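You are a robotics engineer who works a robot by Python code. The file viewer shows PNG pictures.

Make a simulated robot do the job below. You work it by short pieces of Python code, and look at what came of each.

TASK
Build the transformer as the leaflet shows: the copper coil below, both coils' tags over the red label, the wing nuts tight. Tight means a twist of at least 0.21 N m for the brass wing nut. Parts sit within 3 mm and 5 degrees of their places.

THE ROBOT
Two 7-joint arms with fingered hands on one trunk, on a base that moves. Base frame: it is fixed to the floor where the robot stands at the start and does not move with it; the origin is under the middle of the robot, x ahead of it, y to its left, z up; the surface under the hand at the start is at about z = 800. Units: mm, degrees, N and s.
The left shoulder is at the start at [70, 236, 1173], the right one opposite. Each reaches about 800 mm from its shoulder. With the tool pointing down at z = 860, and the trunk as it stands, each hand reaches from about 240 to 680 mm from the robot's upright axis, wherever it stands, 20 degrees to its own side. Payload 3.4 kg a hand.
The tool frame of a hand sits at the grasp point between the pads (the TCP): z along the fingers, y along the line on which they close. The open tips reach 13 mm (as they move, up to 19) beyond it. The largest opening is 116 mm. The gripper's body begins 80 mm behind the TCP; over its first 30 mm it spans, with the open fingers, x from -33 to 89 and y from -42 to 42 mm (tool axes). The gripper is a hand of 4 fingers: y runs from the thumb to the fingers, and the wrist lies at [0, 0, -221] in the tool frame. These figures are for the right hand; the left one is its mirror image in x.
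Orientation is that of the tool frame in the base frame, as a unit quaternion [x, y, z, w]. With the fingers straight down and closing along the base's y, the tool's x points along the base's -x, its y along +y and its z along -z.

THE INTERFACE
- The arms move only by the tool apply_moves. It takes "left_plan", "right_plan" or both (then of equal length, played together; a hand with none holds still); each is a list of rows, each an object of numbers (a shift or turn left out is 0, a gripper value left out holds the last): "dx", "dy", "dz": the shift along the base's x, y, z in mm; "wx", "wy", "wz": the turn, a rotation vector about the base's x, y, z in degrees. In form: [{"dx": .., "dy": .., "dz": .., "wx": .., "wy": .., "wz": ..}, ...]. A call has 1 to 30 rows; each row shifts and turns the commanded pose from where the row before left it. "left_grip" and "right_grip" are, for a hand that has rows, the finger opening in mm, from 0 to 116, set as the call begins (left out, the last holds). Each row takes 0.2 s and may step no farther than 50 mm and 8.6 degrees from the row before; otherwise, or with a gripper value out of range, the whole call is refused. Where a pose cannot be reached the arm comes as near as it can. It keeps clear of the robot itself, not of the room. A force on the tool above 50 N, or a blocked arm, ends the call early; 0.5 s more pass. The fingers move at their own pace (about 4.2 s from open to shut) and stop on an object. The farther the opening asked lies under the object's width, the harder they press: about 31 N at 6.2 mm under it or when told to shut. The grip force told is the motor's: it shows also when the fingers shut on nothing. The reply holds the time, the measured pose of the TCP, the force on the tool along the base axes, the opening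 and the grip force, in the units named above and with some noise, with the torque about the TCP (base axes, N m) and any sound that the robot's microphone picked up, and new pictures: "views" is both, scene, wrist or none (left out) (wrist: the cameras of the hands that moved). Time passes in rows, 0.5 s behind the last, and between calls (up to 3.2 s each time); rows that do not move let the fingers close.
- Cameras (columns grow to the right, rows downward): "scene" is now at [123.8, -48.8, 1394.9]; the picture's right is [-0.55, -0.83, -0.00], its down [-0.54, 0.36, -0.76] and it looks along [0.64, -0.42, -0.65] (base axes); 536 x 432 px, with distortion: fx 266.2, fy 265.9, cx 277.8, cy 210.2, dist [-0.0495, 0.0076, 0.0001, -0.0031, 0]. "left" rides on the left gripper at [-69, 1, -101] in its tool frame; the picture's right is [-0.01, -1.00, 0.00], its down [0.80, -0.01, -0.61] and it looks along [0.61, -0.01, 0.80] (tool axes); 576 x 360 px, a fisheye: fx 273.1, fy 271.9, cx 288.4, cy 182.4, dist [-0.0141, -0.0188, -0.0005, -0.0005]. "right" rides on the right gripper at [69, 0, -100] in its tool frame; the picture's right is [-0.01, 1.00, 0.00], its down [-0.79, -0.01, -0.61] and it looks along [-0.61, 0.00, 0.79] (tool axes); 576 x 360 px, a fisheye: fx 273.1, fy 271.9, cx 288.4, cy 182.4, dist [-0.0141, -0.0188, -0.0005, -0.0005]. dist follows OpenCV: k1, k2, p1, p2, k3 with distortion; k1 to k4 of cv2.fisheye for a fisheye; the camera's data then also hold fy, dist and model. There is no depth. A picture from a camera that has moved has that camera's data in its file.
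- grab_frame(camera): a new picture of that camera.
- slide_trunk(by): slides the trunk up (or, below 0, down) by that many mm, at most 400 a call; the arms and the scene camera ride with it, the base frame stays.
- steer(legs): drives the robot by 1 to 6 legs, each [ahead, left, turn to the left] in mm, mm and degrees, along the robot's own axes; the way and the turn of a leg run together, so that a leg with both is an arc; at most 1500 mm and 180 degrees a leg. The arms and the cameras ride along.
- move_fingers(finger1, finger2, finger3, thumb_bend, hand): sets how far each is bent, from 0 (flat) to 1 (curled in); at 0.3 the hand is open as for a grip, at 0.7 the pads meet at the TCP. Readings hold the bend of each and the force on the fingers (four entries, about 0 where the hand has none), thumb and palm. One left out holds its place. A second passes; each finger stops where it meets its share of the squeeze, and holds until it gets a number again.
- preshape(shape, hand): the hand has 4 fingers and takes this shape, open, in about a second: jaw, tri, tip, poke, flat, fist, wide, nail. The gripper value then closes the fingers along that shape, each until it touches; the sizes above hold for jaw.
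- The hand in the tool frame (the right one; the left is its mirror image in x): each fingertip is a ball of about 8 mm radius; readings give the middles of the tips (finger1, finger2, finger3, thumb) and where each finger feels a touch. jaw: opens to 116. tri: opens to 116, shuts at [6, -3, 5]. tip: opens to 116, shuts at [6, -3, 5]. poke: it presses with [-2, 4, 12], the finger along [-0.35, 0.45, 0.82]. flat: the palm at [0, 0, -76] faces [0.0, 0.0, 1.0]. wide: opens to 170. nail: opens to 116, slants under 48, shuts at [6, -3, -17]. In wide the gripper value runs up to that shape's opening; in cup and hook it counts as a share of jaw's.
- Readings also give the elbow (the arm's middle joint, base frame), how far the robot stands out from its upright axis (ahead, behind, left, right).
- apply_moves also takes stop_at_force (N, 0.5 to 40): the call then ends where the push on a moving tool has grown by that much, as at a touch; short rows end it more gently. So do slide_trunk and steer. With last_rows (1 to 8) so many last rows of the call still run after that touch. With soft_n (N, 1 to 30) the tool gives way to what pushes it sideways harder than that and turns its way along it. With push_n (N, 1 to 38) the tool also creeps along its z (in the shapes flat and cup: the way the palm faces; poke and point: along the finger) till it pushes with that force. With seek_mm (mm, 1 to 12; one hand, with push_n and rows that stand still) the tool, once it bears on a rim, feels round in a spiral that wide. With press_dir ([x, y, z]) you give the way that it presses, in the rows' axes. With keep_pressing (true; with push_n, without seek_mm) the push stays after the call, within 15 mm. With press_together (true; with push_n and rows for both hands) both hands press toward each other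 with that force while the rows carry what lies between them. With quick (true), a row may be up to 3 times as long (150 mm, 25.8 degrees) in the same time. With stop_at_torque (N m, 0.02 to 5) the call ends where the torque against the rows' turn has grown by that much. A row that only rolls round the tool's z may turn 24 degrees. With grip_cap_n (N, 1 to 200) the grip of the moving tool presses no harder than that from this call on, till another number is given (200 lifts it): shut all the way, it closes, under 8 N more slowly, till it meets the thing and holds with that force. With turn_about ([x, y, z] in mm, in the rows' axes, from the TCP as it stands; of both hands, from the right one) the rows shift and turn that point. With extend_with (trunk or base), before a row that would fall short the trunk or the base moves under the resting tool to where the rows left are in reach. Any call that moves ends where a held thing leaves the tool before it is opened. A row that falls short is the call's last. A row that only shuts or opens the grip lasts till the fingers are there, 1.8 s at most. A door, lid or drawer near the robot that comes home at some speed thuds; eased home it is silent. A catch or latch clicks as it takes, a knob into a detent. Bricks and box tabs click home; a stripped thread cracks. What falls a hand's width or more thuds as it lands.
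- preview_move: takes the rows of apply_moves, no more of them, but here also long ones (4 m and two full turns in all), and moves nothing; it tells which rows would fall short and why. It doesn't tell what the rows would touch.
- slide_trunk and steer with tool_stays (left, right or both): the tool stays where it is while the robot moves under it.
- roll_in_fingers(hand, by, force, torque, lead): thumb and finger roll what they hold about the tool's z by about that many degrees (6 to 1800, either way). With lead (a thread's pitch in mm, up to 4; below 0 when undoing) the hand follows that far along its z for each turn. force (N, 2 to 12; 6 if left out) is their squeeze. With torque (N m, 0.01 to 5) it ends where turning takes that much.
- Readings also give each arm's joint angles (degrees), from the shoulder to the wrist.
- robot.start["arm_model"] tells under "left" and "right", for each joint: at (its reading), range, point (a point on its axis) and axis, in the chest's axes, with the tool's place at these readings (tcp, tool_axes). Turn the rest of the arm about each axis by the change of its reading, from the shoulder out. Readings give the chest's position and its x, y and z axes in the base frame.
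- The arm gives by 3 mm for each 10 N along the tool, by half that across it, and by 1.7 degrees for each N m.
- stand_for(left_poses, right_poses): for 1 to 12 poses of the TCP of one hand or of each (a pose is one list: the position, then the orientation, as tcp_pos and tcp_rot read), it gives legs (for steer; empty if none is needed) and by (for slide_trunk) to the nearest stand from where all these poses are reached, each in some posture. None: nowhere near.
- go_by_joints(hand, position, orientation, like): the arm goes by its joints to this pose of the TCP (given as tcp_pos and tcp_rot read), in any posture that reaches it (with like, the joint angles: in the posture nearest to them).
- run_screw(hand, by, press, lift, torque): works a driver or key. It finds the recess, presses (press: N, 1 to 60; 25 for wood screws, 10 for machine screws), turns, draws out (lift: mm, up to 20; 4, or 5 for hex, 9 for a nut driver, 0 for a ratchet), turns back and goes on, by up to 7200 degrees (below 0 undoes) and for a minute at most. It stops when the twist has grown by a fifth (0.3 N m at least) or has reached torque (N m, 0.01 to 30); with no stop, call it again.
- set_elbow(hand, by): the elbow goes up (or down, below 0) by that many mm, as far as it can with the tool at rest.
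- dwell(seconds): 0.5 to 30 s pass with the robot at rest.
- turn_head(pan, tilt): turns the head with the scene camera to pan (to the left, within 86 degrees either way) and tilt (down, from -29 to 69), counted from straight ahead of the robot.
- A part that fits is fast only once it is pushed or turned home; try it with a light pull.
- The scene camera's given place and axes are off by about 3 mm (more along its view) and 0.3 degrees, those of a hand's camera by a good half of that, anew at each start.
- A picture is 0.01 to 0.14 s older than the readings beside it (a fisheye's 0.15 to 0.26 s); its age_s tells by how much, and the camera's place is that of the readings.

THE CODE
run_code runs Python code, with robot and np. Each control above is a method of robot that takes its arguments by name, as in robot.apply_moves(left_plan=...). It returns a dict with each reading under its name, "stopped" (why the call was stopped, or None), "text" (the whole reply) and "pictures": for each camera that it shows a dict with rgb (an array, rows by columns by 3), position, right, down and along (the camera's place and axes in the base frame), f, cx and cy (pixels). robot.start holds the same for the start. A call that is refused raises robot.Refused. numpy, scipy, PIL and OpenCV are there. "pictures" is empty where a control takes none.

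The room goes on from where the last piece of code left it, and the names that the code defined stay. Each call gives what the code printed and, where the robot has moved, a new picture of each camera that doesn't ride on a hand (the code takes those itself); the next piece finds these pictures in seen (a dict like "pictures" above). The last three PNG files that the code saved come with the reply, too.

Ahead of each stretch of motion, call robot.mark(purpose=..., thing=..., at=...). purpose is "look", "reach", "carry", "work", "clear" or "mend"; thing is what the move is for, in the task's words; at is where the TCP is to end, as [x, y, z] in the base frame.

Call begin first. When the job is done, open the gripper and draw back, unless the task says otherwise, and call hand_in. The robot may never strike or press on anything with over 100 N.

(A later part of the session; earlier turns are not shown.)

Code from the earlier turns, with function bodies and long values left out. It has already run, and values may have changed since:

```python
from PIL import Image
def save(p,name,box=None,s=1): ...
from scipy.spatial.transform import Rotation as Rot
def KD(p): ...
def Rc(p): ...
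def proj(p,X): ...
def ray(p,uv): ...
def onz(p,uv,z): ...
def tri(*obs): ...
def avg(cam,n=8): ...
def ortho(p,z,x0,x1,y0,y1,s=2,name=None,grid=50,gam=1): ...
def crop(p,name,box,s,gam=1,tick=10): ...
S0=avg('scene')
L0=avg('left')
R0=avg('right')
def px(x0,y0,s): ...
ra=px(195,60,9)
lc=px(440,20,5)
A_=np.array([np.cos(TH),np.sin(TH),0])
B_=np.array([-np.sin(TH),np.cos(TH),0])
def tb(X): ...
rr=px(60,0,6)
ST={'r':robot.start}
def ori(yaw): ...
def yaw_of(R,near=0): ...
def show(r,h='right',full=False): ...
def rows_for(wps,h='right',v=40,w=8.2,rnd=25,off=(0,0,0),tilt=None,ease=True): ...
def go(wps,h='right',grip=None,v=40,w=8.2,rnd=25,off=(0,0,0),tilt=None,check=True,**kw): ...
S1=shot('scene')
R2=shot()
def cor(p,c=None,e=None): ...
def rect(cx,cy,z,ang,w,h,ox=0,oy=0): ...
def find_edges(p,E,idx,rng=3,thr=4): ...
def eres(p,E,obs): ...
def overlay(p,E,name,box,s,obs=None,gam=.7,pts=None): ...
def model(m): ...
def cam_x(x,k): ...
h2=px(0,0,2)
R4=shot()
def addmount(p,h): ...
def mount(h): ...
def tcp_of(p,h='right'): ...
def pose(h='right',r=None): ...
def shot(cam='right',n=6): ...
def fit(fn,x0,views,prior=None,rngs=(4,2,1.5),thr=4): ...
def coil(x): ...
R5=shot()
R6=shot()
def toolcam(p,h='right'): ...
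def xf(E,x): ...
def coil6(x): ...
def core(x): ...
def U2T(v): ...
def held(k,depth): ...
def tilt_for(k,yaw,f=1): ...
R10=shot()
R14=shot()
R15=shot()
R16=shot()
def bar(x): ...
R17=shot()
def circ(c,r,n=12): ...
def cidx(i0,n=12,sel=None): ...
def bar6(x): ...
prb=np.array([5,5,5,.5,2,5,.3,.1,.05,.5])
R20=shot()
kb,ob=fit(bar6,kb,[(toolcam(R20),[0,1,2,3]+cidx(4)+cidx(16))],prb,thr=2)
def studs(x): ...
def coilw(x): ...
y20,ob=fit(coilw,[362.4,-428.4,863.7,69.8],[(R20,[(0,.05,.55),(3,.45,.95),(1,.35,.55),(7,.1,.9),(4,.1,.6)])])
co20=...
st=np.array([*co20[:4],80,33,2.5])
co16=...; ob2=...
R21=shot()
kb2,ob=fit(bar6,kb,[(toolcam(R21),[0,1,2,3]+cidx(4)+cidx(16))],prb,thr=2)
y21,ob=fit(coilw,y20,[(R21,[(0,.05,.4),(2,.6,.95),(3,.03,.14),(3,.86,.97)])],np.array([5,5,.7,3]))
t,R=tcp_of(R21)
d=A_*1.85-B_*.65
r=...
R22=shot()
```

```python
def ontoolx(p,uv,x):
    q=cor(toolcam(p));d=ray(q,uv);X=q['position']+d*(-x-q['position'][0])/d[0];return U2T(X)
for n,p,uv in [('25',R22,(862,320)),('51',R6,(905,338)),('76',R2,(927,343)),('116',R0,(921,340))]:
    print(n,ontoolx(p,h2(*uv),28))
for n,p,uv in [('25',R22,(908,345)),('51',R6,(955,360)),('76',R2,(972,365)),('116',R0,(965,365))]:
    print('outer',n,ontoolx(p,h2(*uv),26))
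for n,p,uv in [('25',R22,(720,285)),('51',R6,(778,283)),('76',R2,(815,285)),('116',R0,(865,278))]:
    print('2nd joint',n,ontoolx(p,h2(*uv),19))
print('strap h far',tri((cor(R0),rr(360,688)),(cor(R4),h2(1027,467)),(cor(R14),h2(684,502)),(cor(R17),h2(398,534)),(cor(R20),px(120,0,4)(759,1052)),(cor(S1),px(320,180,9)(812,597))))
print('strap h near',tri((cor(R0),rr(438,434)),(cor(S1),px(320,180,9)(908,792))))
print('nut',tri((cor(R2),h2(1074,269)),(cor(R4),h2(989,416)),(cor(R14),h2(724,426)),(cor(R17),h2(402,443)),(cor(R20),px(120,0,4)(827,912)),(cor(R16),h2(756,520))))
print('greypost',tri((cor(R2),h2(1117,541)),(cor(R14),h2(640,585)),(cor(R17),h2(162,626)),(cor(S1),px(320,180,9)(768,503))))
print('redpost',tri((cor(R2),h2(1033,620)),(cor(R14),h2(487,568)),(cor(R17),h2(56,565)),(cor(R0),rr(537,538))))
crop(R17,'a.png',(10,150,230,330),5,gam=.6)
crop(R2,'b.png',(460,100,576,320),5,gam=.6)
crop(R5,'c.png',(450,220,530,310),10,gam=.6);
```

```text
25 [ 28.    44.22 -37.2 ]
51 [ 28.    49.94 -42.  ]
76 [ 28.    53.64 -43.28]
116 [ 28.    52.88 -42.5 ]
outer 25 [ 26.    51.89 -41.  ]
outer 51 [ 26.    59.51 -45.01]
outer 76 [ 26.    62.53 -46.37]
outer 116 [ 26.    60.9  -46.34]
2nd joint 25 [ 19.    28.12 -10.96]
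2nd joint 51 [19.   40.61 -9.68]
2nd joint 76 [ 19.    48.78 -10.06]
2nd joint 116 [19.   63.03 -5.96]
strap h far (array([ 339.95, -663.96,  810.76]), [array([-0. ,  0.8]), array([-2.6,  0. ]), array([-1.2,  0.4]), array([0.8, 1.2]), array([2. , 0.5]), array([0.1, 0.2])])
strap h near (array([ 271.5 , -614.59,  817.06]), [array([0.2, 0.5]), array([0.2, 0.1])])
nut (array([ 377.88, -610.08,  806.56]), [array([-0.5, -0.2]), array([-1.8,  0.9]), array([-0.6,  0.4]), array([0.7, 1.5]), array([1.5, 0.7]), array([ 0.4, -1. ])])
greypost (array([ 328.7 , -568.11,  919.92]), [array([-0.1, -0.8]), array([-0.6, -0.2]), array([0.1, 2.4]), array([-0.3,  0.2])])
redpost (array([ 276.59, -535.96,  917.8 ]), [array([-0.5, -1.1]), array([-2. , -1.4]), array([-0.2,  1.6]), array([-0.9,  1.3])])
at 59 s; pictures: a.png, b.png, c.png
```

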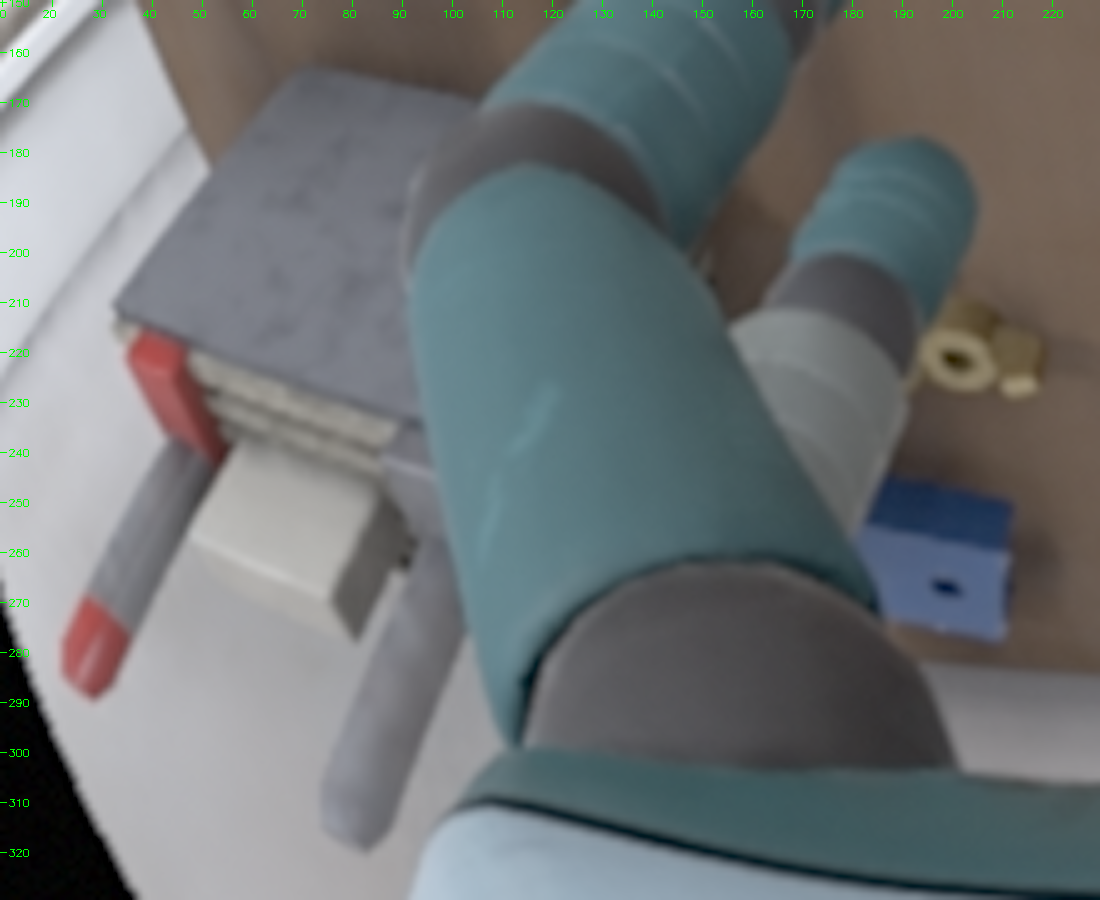

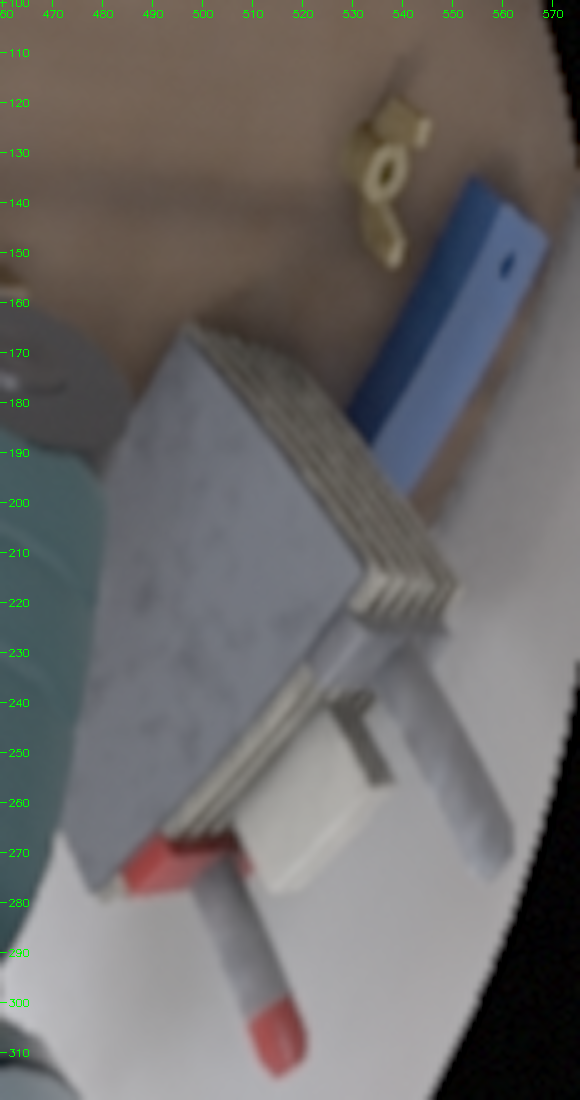

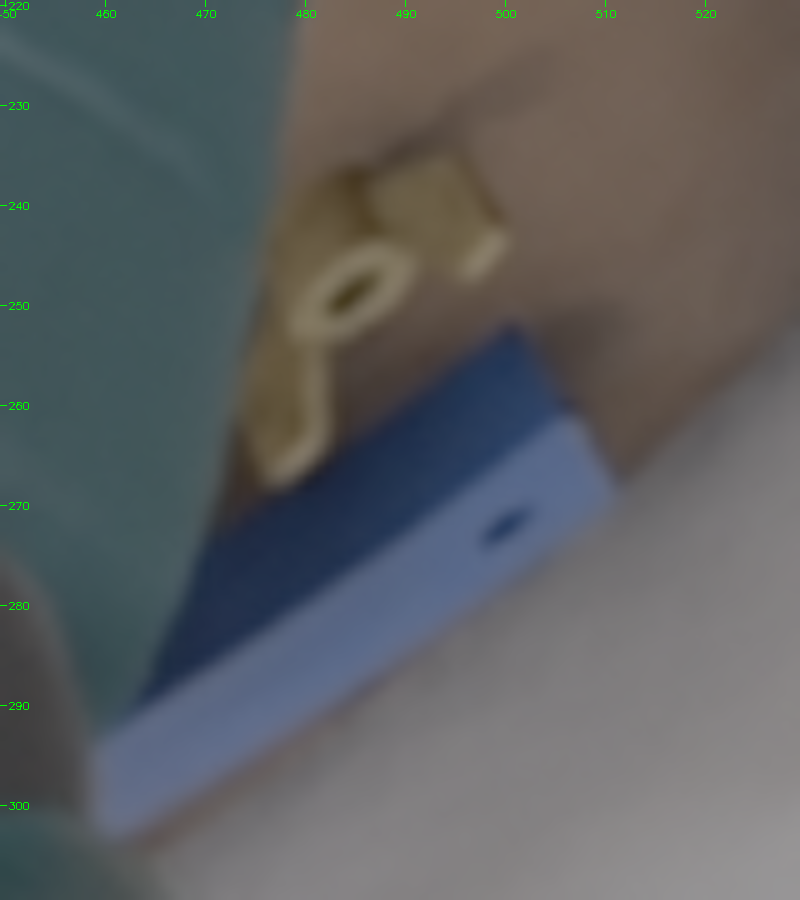

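```python
def fk(r,h='right'):
    m=robot.start['arm_model'][h];q=np.array(r[h+'_joint angles'])-m['at']
    R=Rot.identity();t=np.zeros(3);out=[]
    C=np.array(r['chest axes']);c0=np.array(r['chest position'])
    for p,a,d in zip(m['point'],m['axis'],q):
        pw=R.apply(p)+t;aw=R.apply(a);out.append((c0+pw@C,aw@C))
        Ri=Rot.from_rotvec(aw*d,degrees=True);R=Ri*R;t=Ri.apply(t-pw)+pw
    return out,c0+(R.apply(m['tcp'])+t)@C
J,tc=fk(robot.start,'left');p,a=J[5]
im1=overlay(cor(S0),[(p-a*60,p+a*60)],None,(0,50,140,190),4,pts=[p+a*k for k in range(-60,61,20)])
J,tc=fk(robot.start,'right');p,a=J[5]
im2=overlay(cor(S0),[(p-a*60,p+a*60)],None,(380,50,520,190),4,pts=[p+a*k for k in range(-60,61,20)])
Image.fromarray(np.hstack([im1,im2])).save('a.png')
r2=px(460,100,5);s1=px(320,180,9);r17=px(10,150,5)
SC=np.array([305.5,-639.5,0]);sa=np.radians(-33.7);SU=np.array([np.cos(sa),np.sin(sa),0]);SV=np.array([-np.sin(sa),np.cos(sa),0])
sf=lambda X:np.array([(X-SC)@SU,(X-SC)@SV,X[2]])
for n,o in {'top far left':[(R2,r2(368,565)),(S1,s1(612,600)),(L0,lc(515,830))],'top near left':[(R2,r2(92,890)),(R17,r17(113,305)),(R0,rr(750,450))],'top near right':[(R0,rr(565,358)),(S1,s1(893,826))]}.items():
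    X,e=tri(*[(cor(p),u) for p,u in o]);print(n,sf(X),e)
print('far right',sf(onz(cor(R2),r2(458,580),875)))
for uv in [(438,434),(360,688),(400,368),(510,415),(305,698),(405,745)]: print(sf(onz(cor(R0),rr(*uv),813)))
for uv in [(850,370),(705,295),(720,685)]: print('pack',sf(onz(cor(R0),rr(*uv),799.5)))
print(sf(onz(cor(R2),r2(187,325),799.5)),sf(onz(cor(R2),r2(473,176),799.5)))
```

```text
top far left [ -6.2   96.25 868.83] [array([-0.7,  1.1]), array([ 0.5, -1. ]), array([-0.8, -0.8])]
top near left [-96.05  92.26 865.93] [array([-0.6, -0.4]), array([0.5, 2.5]), array([ 1.1, -0.1])]
top near right [-98.56  49.21 875.82] [array([0.4, 1.1]), array([0.6, 0.4])]
far right [ -0.46  68.23 875.  ]
[-40.6   -0.39 813.  ]
[ 39.16  -0.63 813.  ]
[-52.5  -17.84 813.  ]
[-53.89  17.52 813.  ]
[ 50.95 -17.71 813.  ]
[ 49.24  18.23 813.  ]
pack [-97.98  91.55 799.5 ]
pack [-98.75  49.51 799.5 ]
pack [ -5.01  96.16 799.5 ]
[ -5.24  93.14 799.5 ] [ 54.3   13.91 799.5 ]
at 59 s; pictures: a.png
```

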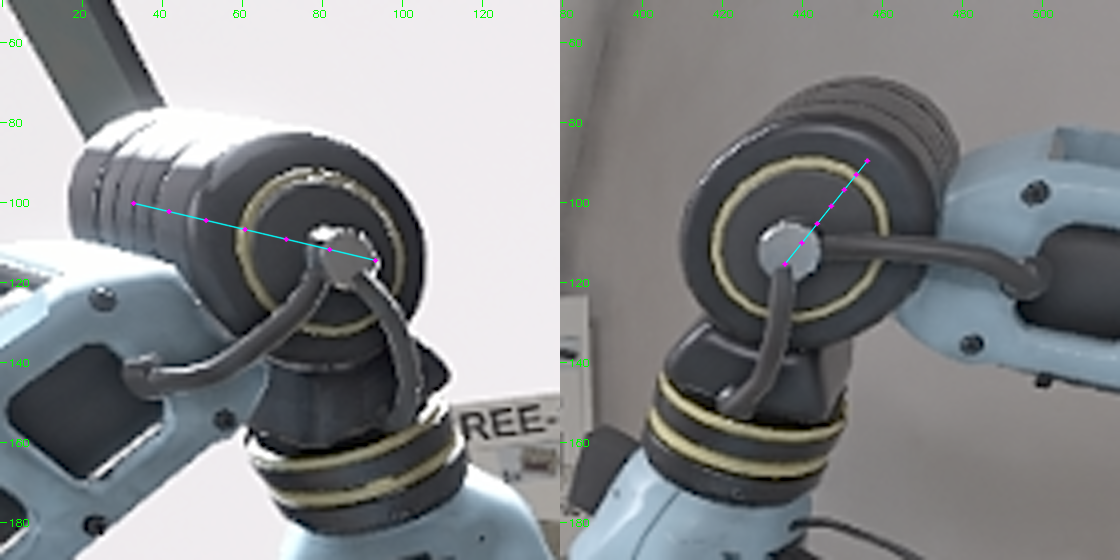

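```python
g=SC+27*SU
robot.mark(purpose='clear',thing='grey core bar',at=[362,-429,880])
show(robot.apply_moves(right_plan=[{}],right_grip=48))
R23=shot()
robot.mark(purpose='reach',thing='blue strap',at=[g[0],g[1],814])
t,R=pose()
r=go([(t[0],t[1],925,250),(365,-480,962,228),(352,-590,962,170),(g[0]+2,g[1]+4,945,146.3),(g[0],g[1],900,146.3)],v=36,rnd=25)
print(r['right_elbow'],tb(np.array(r['right_elbow'])),r['stands out'])
R24=shot()
crop(R24,'a.png',(0,0,576,360),2,gam=.7,tick=50);
crop(R23,'b.png',(190,0,390,280),4,gam=.7,tick=50);
```

```text
t 60.2 stop None pos [ 362.18 -429.26  880.31] yaw 250.3 z [-0.0008, 0.003, -1.0] F [0.5, -0.9, 0.2] T [-0.02, 0.04, 0.01] w 48.0 g 0.0
  tips [[19.3, 31.0, 4.2], [-18.3, 32.0, 5.4], [-18.8, -32.1, 5.3], [17.5, -31.8, 4.6]] ff [0.0, 0.1, 0.1, 0.0, 0.0, 0.0] bend [0.54, 0.54, 0.54, 0.53] q [31.3, 96.6, -47.6, 116.2, -92.0, 72.9, -137.9]
   {'left_mean force': [-0.02, 0.13, 0.11], 'right_mean force': [-0.17, 0.15, 0.23], "right joints allow a turn about the tool's z of": [310.0, -30.0]}
t 64.0 stop None pos [ 329.11 -655.11  898.14] yaw 146.1 z [-0.0079, 0.0032, -1.0] F [0.2, -0.1, -0.3] T [-0.05, 0.03, -0.01] w 48.3 g 0.0
  tips [[19.3, 31.0, 4.2], [-18.3, 32.0, 5.4], [-18.8, -32.1, 5.3], [17.5, -31.8, 4.6]] ff [0.1, 0.0, 0.1, 0.1, 0.0, 0.0] bend [0.54, 0.54, 0.54, 0.53] q [28.9, 100.5, -50.5, 75.3, -75.2, 72.6, -79.9]
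   {"right joints allow a turn about the tool's z of": [250.0, -90.0]}
[72.9, -507.5, 1210.6] [ 243.65 -451.11 1210.6 ] [611.0, 263.0, 303.0, 723.0]
at 64 s; pictures: scene, a.png, b.png
```

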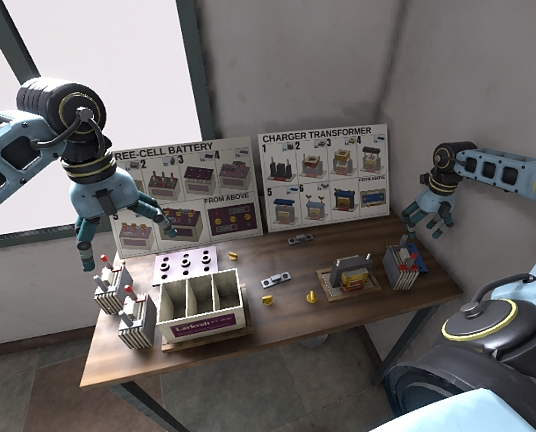

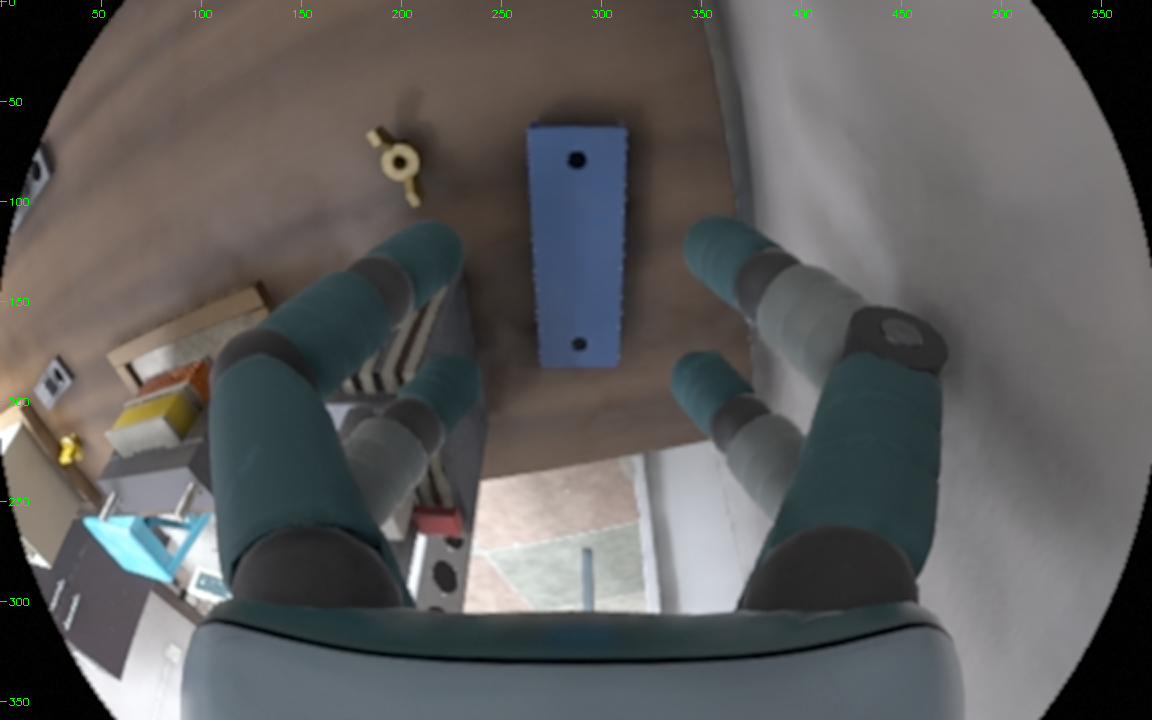

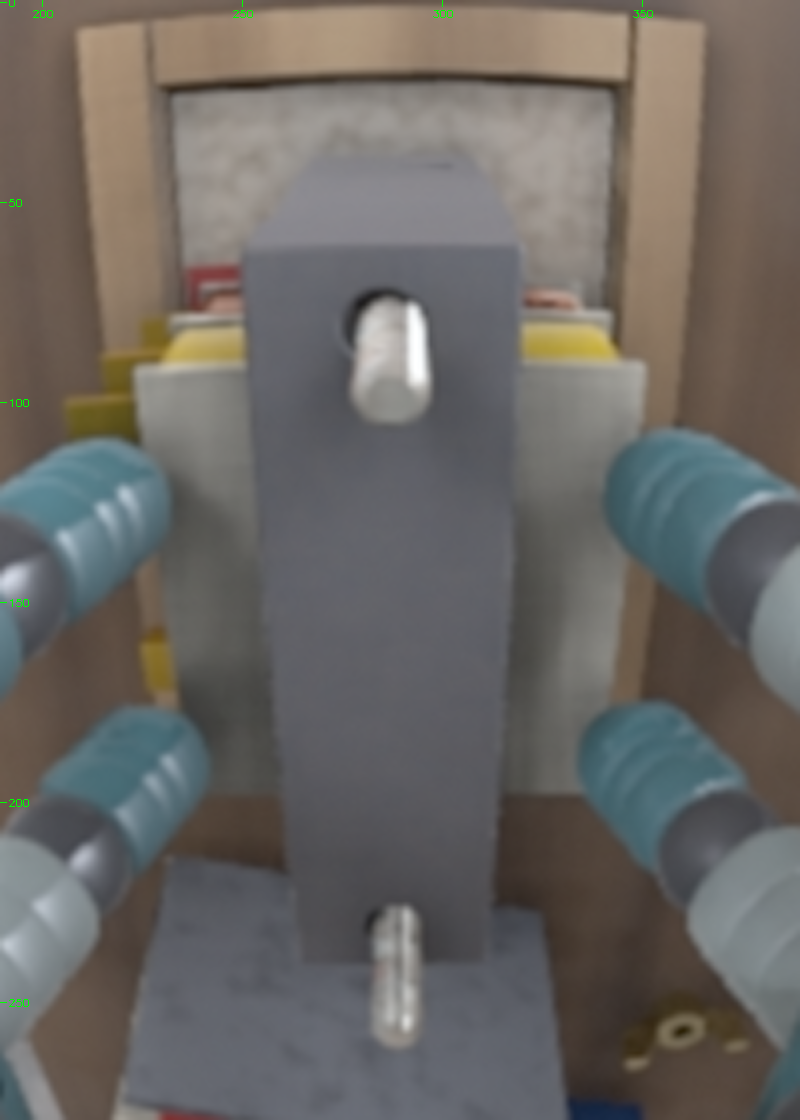

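```python
def strapw(x):
    return xf(rect(0,0,0,0,x[4],x[5])+circ([-40,0,0],x[6])+circ([40,0,0],x[6]),np.array([*x[:3],0,0,x[3]]))
s24,ob=fit(strapw,[305,-639,813,-33.7,104,35,3.4],[(R24,[0,1,2,3]+cidx(4)+cidx(16))],np.array([5,5,5,3,3,3,1]),thr=2)
print(sf(s24[:3]))
print('pack base',sf(onz(cor(R24),h2(466,258),799.5)),sf(onz(cor(R24),h2(487,420),799.5)))
print('pack top',sf(onz(cor(R24),h2(360,393),872)),sf(onz(cor(R24),h2(455,505),872)))
print('edge',tb(onz(cor(R24),h2(728,150),799.5)))
overlay(cor(R24),strapw(s24),'a.png',(150,40,340,290),5,ob[0],gam=.55);
```

```text
fit [ 300.98 -637.66  810.7   -33.97  104.59   34.33    4.95] sd [0.24 0.16 0.42 0.12 0.58 0.14 0.13] res [(57, 0.19)]
[ -4.78  -0.98 810.7 ]
pack base [  0.29  44.92 799.5 ] [-90.62  46.67 799.5 ]
pack top [-10.12  70.22 872.  ] [-67.47  48.04 872.  ]
edge [ 538.13 -561.94  799.5 ]
at 64 s; pictures: a.png
```

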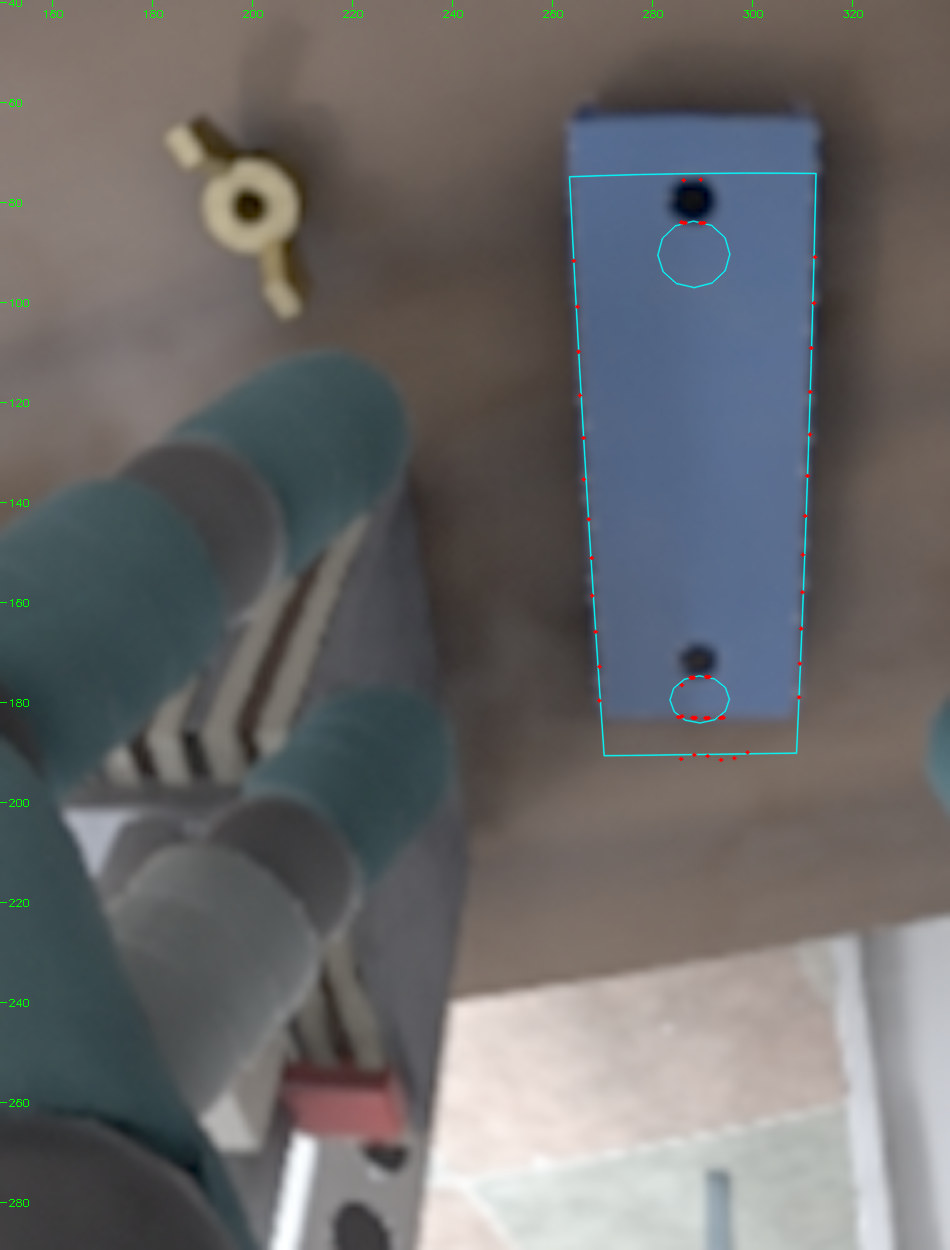

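```python
for z in (808,811,814): print(z,sf(onz(cor(R24),(288,79.5),z)),sf(onz(cor(R24),(289.2,171.5),z)))
print('nut',onz(cor(R24),(199.3,80.6),808),sf(onz(cor(R24),(199.3,80.6),808)),sf(np.array([377.9,-610.1,806.6])))
c=(onz(cor(R24),(288,79.5),811)+onz(cor(R24),(289.2,171.5),811))/2
s24,ob=fit(strapw,[*c,-33.9,104,35,3.3],[(R24,[0,1,2,3]+cidx(4)+cidx(16))],np.array([5,5,5,3,3,3,1]),thr=2,rngs=(2.5,2,1.5))
r24=px(150,40,5)
print('pack far right bottom',sf(onz(cor(R24),r24(412,480),799.5)),'top',sf(onz(cor(R24),r24(270,735),870)),sf(onz(cor(R24),r24(160,735),870)))
print(tri((cor(R24),r24(468,850)),(cor(R0),rr(705,295))))
print(pose()[0],sf(pose()[0]),ST['r']['right_tcp_pos'],fk(ST['r'])[1],ST['r']['chest position'],ST['r']['robot x, y, heading'])
```

```text
808 [ 42.71  -1.18 808.  ] [-38.33  -0.79 808.  ]
811 [ 43.57  -1.18 811.  ] [-36.19  -0.8  811.  ]
814 [ 44.44  -1.18 814.  ] [-34.05  -0.8  814.  ]
nut [ 379.21 -612.02  808.  ] [ 46.07  63.76 808.  ] [ 43.92  64.63 806.6 ]
fit [ 307.72 -642.2   810.62  -33.99  104.6    34.3     3.25] sd [0.09 0.07 0.22 0.06 0.18 0.11 0.03] res [(120, 0.1)]
pack far right bottom [ -6.22  46.22 799.5 ] top [ -4.14  52.58 870.  ] [ -3.87  67.65 870.  ]
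(array([ 251.7 , -546.01,  793.23]), [array([0.1, 0. ]), array([0.1, 0.1])])
[ 329.11 -655.11  898.13] [ 28.31   0.11 898.13] [328.9, -654.8, 897.9] [ 326.84 -652.79  899.46] [3.2, -2.7, 1173.3] [-1.1, -2.2, -0.2]
at 64 s; pictures: none, as the robot has not moved
```

```python
u=np.array([np.cos(np.radians(s24[3])),np.sin(np.radians(s24[3])),0]);g=s24[:3]+26.3*u
robot.mark(purpose='reach',thing='blue strap',at=[g[0],g[1],813])
r=go([(g[0],g[1],880,146),(g[0],g[1],813,146)],v=7,stop_at_force=4)
R25=shot()
s25,ob=fit(strapw,s24,[(R25,[0,1,2,3]+cidx(4)+cidx(16))],np.array([5,5,5,3,.2,.2,1]),thr=2,rngs=(6,4,2,1.5))
t,R=tcp_of(R25);e=R.inv().apply(s25[:3]-t);print(e)
overlay(cor(R25),strapw(s25),'a.png',(0,0,576,360),2,ob[0],gam=.55);
```

```text
t 67.9 stop None pos [ 328.15 -656.    812.76] yaw 146.1 z [-0.0004, -0.0007, -1.0] F [-0.1, 0.3, 0.9] T [-0.04, 0.03, 0.01] w 48.3 g 0.0
  tips [[19.3, 31.0, 4.2], [-18.3, 32.0, 5.4], [-18.8, -32.1, 5.3], [17.5, -31.8, 4.6]] ff [0.7, 0.4, 0.1, 0.0, 0.0, 0.1] bend [0.54, 0.54, 0.54, 0.53] q [24.7, 92.0, -54.3, 69.1, -76.7, 63.1, -81.5]
   {'right_touch': [[19.4, 34.4, 14.7], [-18.3, 33.6, 13.9], None, None], "right joints allow a turn about the tool's z of": [250.0, -90.0]}
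fit [ 306.31 -641.82  809.85  -34.04  104.02   34.02    3.48] sd [0.07 0.05 0.1  0.04 0.14 0.08 0.02] res [(120, 0.12)]
[-26.04   0.4    2.93]
at 68 s; pictures: scene, a.png
```

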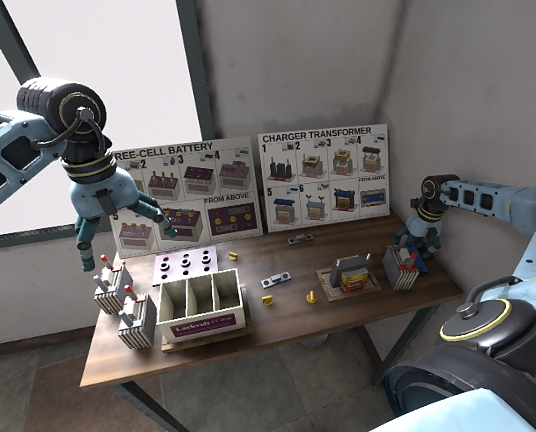

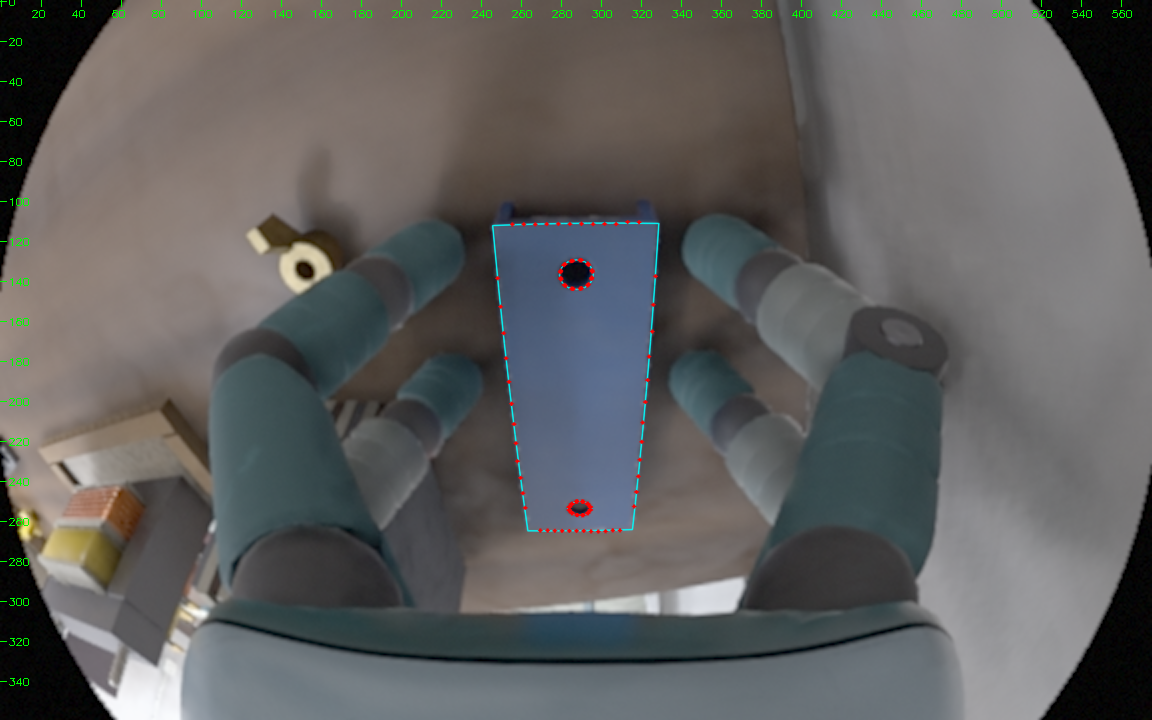

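```python
show(robot.apply_moves(right_plan=[dict(dz=-1.2),dict(dz=-1),{},{}],right_grip=27,grip_cap_n=16))
R26=shot()
def strap6(x):
    L,W,D,r=x[6:10]
    return xf(rect(0,0,0,0,L,W)+circ([-D/2,0,0],r)+circ([D/2,0,0],r),x)
prs=np.array([5,5,5,3,3,5,.2,.1,.05,.5])
ks,ob=fit(strap6,np.array([26,0,-1.5,0,0,0,104,34,80,3.5]),[(toolcam(R26),[0,1,2,3]+cidx(4)+cidx(16))],prs,thr=2,rngs=(6,4,2,1.5))
overlay(cor(toolcam(R26)),strap6(ks),'a.png',(0,0,576,360),2,ob[0],gam=.55);
```

```text
t 68.8 stop None pos [ 328.28 -655.43  812.47] yaw 146.1 z [-0.0024, -0.0015, -1.0] F [-0.2, -0.1, 3.7] T [-0.01, 0.06, -0.02] w 35.0 g 16.3
  tips [[18.8, 21.0, 2.6], [-19.1, 21.9, 3.0], [-19.1, -21.6, 3.2], [18.4, -23.8, 3.3]] ff [13.2, 15.4, 14.0, 0.0, 12.1, 0.0] bend [0.61, 0.61, 0.61, 0.58] q [24.7, 91.6, -54.2, 68.6, -77.1, 63.2, -81.5]
   {'left_mean force': [0.25, 0.36, -0.3], 'right_mean force': [-0.24, -0.55, 4.44], 'right_touch': [[18.8, 17.4, 4.2], [-17.9, 17.7, 4.2], [-18.2, -18.1, 4.4], [17.7, -17.1, 2.7]], "right joints allow a turn about the tool's z of": [250.0, -90.0]}
fit [ 24.13  -0.13   1.97  -0.14   1.44   0.29 105.34  33.25  79.99   3.43] sd [0.48 0.03 0.64 0.56 0.36 0.04 0.22 0.24 0.05 0.03] res [(119, 0.19)]
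at 69 s; pictures: scene, a.png
```

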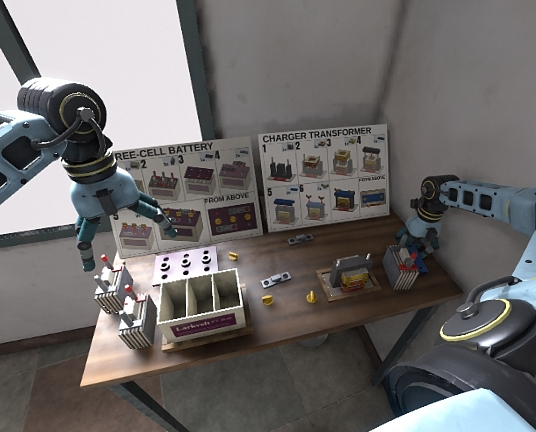

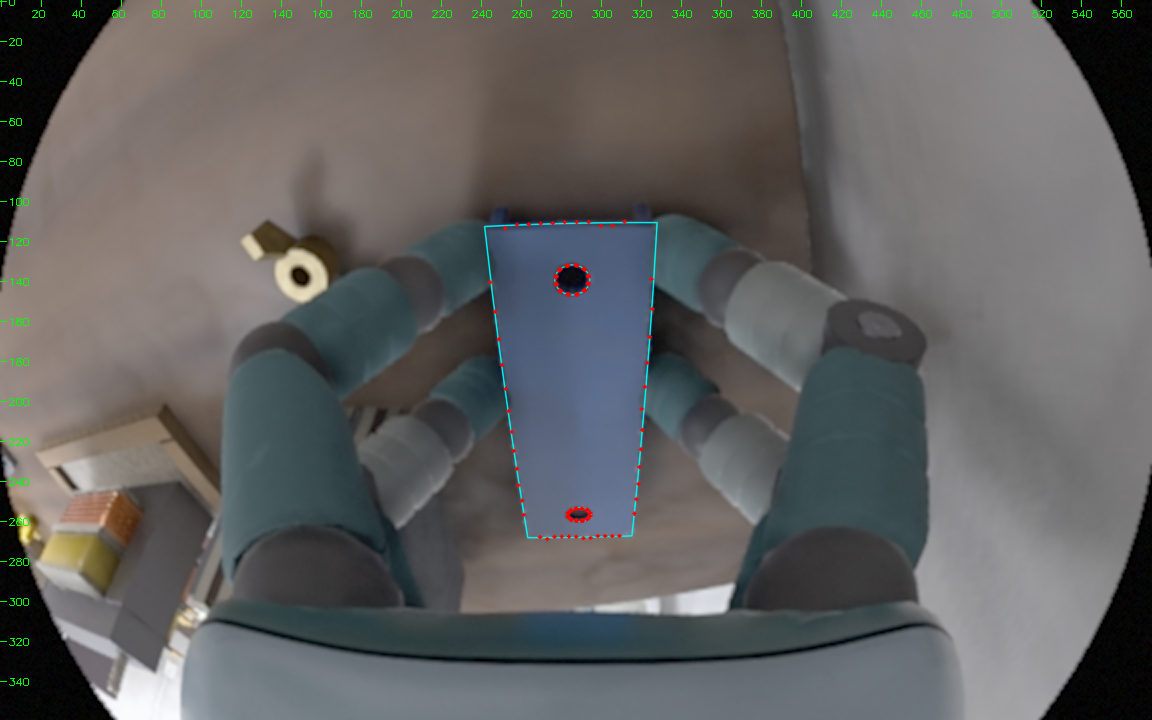

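```python
g=np.array([362.2,-428.5,0])-26*B_
robot.mark(purpose='carry',thing='blue strap',at=[g[0],g[1],885])
r=robot.apply_moves(right_plan=[dict(dz=4),dict(dz=7),dict(dz=8)]);show(r)
R27=shot()
ks,ob=fit(strap6,np.array([26,0,-1.5,0,0,0,104,34,80,3.5]),[(toolcam(R27),[0,1,2,3]+cidx(4)+cidx(16))],prs,thr=2,rngs=(6,4,2,1.5))
overlay(cor(toolcam(R27)),strap6(ks),'a.png',(100,80,400,290),4,ob[0],gam=.55);
```

```text
t 69.9 stop None pos [ 327.77 -655.65  829.34] yaw 146.1 z [-0.0003, -0.0015, -1.0] F [-0.6, 0.6, -1.2] T [-0.05, -0.03, 0.02] w 34.0 g 15.9
  tips [[18.8, 21.0, 2.6], [-18.8, 21.8, 4.1], [-19.2, -21.6, 4.2], [18.7, -21.9, 2.2]] ff [12.4, 12.6, 12.8, 0.0, 12.3, 0.0] bend [0.61, 0.61, 0.61, 0.58] q [25.1, 94.0, -53.7, 70.8, -76.2, 64.3, -81.1]
   {'right_touch': [[19.3, 15.6, 2.8], [-19.0, 17.4, 3.3], [-18.9, -16.6, 4.5], [18.7, -17.1, 2.5]], "right joints allow a turn about the tool's z of": [250.0, -90.0]}
fit [ 26.04  -0.1   -1.18   0.02   0.82   0.3  104.5   33.95  79.99   3.55] sd [0.27 0.03 0.36 0.54 0.21 0.05 0.22 0.11 0.05 0.03] res [(117, 0.18)]
at 70 s; pictures: scene, a.png
```

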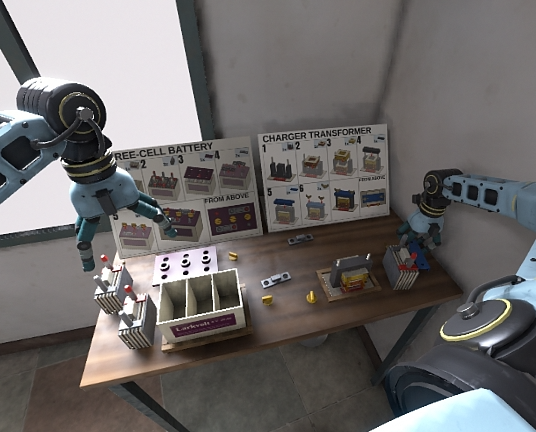

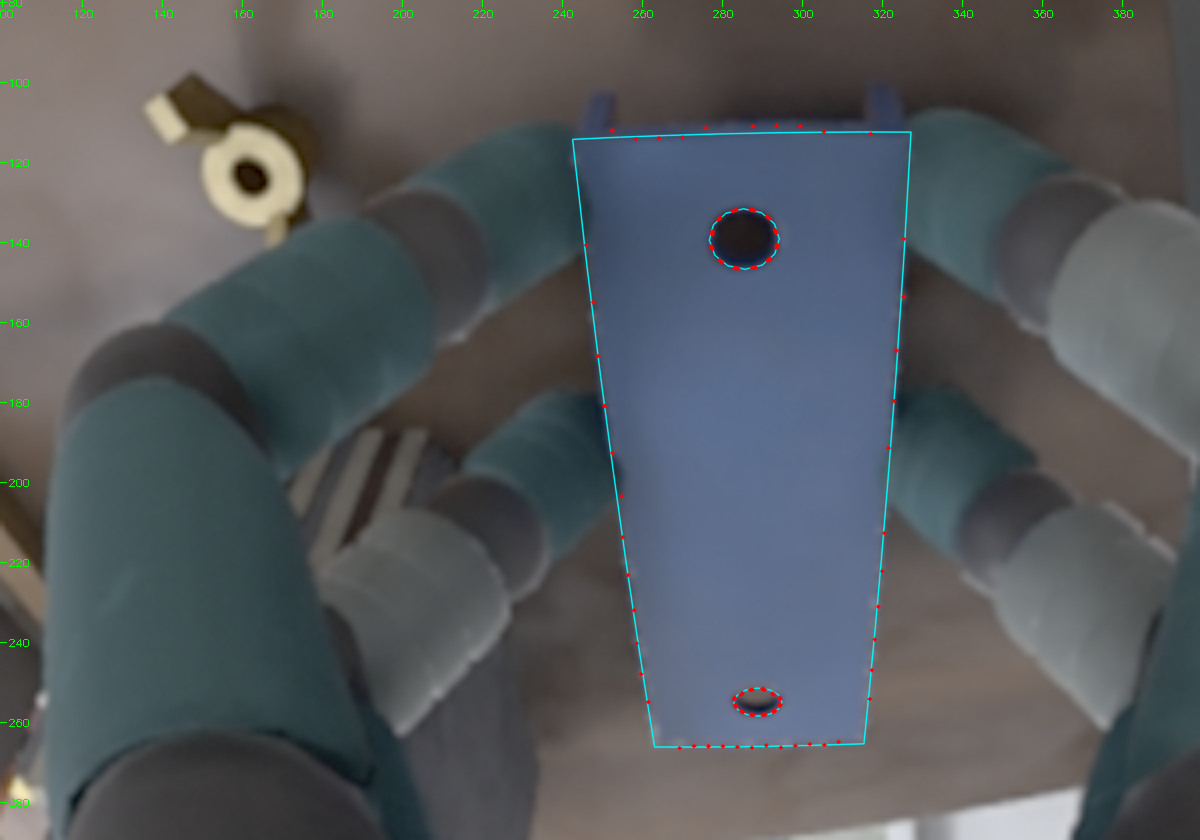

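```python
t,R=pose();yw=69.8-ks[5];g=np.array([362.2,-428.7,904])-ori(yw).apply(held(ks,3))
r=go([(t[0],t[1],958,146),(345,-570,960,135),(g[0],g[1]-12,955,78),(g[0],g[1],928,yw),(*g,yw)],v=34,rnd=20)
R28=shot()
ks,ob=fit(strap6,ks,[(toolcam(R28),[0,1,2,3]+cidx(4)+cidx(16))],prs,thr=2,rngs=(4,2,1.5))
overlay(cor(R28),coilw(y20)[:4]+rect(362.2,-428.7,880.5,69.8,95.6,25.9)+studs(np.array([362.2,-428.7,880.5,69.8,80,18.5,2.9])),'a.png',(190,40,390,290),5,gam=.7);
```

```text
t 73.7 stop None pos [ 352.93 -452.21  908.07] yaw 69.8 z [-0.0035, -0.0021, -1.0] F [0.2, 0.2, -1.5] T [-0.04, 0.03, 0.0] w 34.1 g 15.6
  tips [[18.8, 21.0, 2.6], [-18.8, 21.8, 4.1], [-19.2, -21.6, 4.2], [18.7, -21.9, 2.2]] ff [12.4, 12.8, 13.1, 0.0, 12.2, 0.0] bend [0.61, 0.61, 0.61, 0.58] q [25.4, 104.2, -41.1, 115.7, -84.7, 71.1, 37.2]
   {'right_touch': [[19.4, 16.0, 3.3], [-19.4, 17.2, 3.7], [-18.9, -16.7, 4.4], [18.3, -17.7, 2.7]], "right joints allow a turn about the tool's z of": [130.0, -210.0]}
fit [ 27.04  -0.15  -2.42  -0.48   0.31   0.25 104.22  33.96  80.     3.55] sd [0.26 0.04 0.36 0.45 0.21 0.05 0.15 0.09 0.05 0.03] res [(118, 0.23)]
at 74 s; pictures: scene, a.png
```

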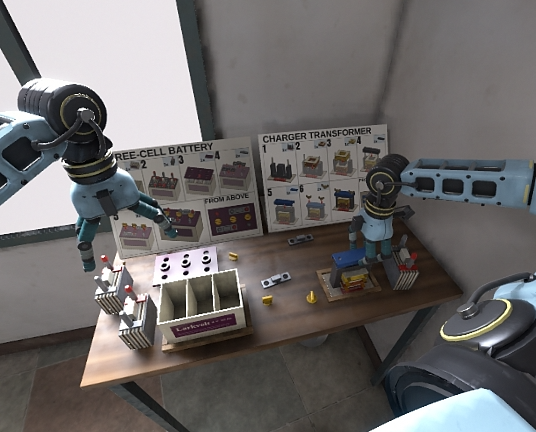

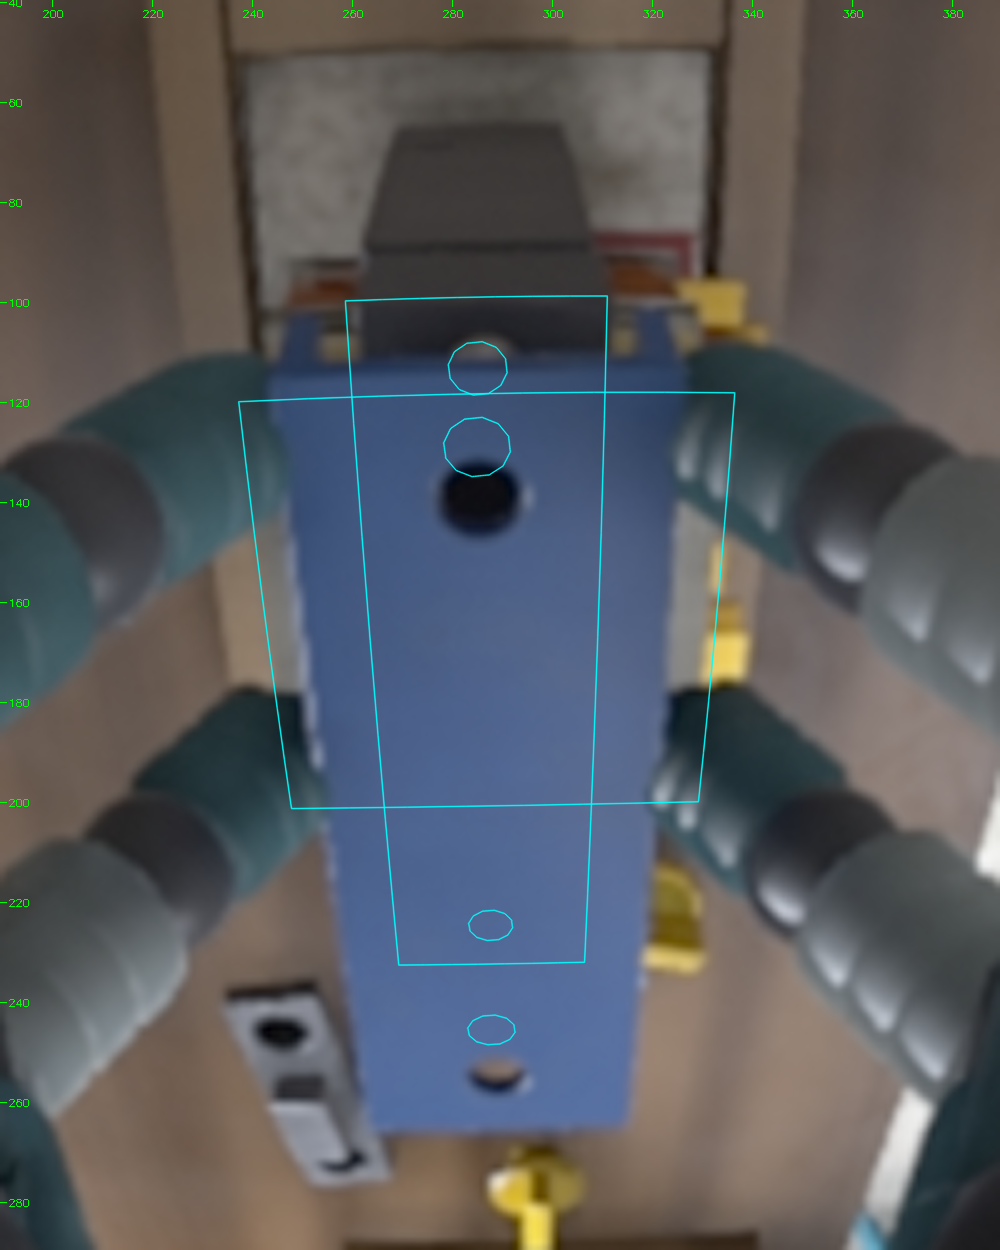

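```python
C0=np.array([362.2,-428.7,0]);q=cor(R28)
for uv,z in [((285.3,88.3),865.4),((262,88.8),865.4),((308.5,88.3),865.4),((261.4,104),880.5),((310.7,104),880.5),((286.3,106.6),880.5),((285,64.2),803),((268.7,65),803),((301.5,64.5),803)]:
    print(uv,tb(onz(q,uv,z)-C0))
ks2,ob=fit(strap6,ks,[(toolcam(R28),[(0,.3,.9),(2,.1,.7),3]+cidx(4)+cidx(16))],np.array([5,5,5,.5,2,5,.02,.02,.02,.5]),thr=2,rngs=(2,1.5))
t,R=tcp_of(R28)
for k in (ks,ks2):
  for s in(-40,40):
    X=k[:3]+Rot.from_rotvec(k[3:6],degrees=True).apply([s,0,-3]);print(tb(t+R.apply(U2T(X))-C0))
crop(R28,'a.png',(240,55,335,150),11,gam=.55);
```

```text
(285.3, 88.3) [ -0.31 -48.66 865.4 ]
(262, 88.8) [ 12.34 -48.75 865.4 ]
(308.5, 88.3) [-12.9  -48.55 865.4 ]
(261.4, 104) [ 11.62 -45.36 880.5 ]
(310.7, 104) [-12.93 -44.89 880.5 ]
(286.3, 106.6) [ -0.75 -43.59 880.5 ]
(285, 64.2) [  0.07 -48.96 803.  ]
(268.7, 65) [ 12.33 -48.68 803.  ]
(301.5, 64.5) [-12.33 -48.58 803.  ]
fit [ 26.35  -0.16  -1.54  -0.61   0.77   0.29 104.22  33.96  80.     3.51] sd [0.2  0.04 0.26 0.36 0.16 0.06 0.02 0.02 0.02 0.03] res [(104, 0.27)]
[ -0.26 -38.27 902.91]
[ -0.55  41.73 902.21]
[ -0.22 -38.97 904.12]
[ -0.55  41.01 902.78]
at 74 s; pictures: a.png
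```

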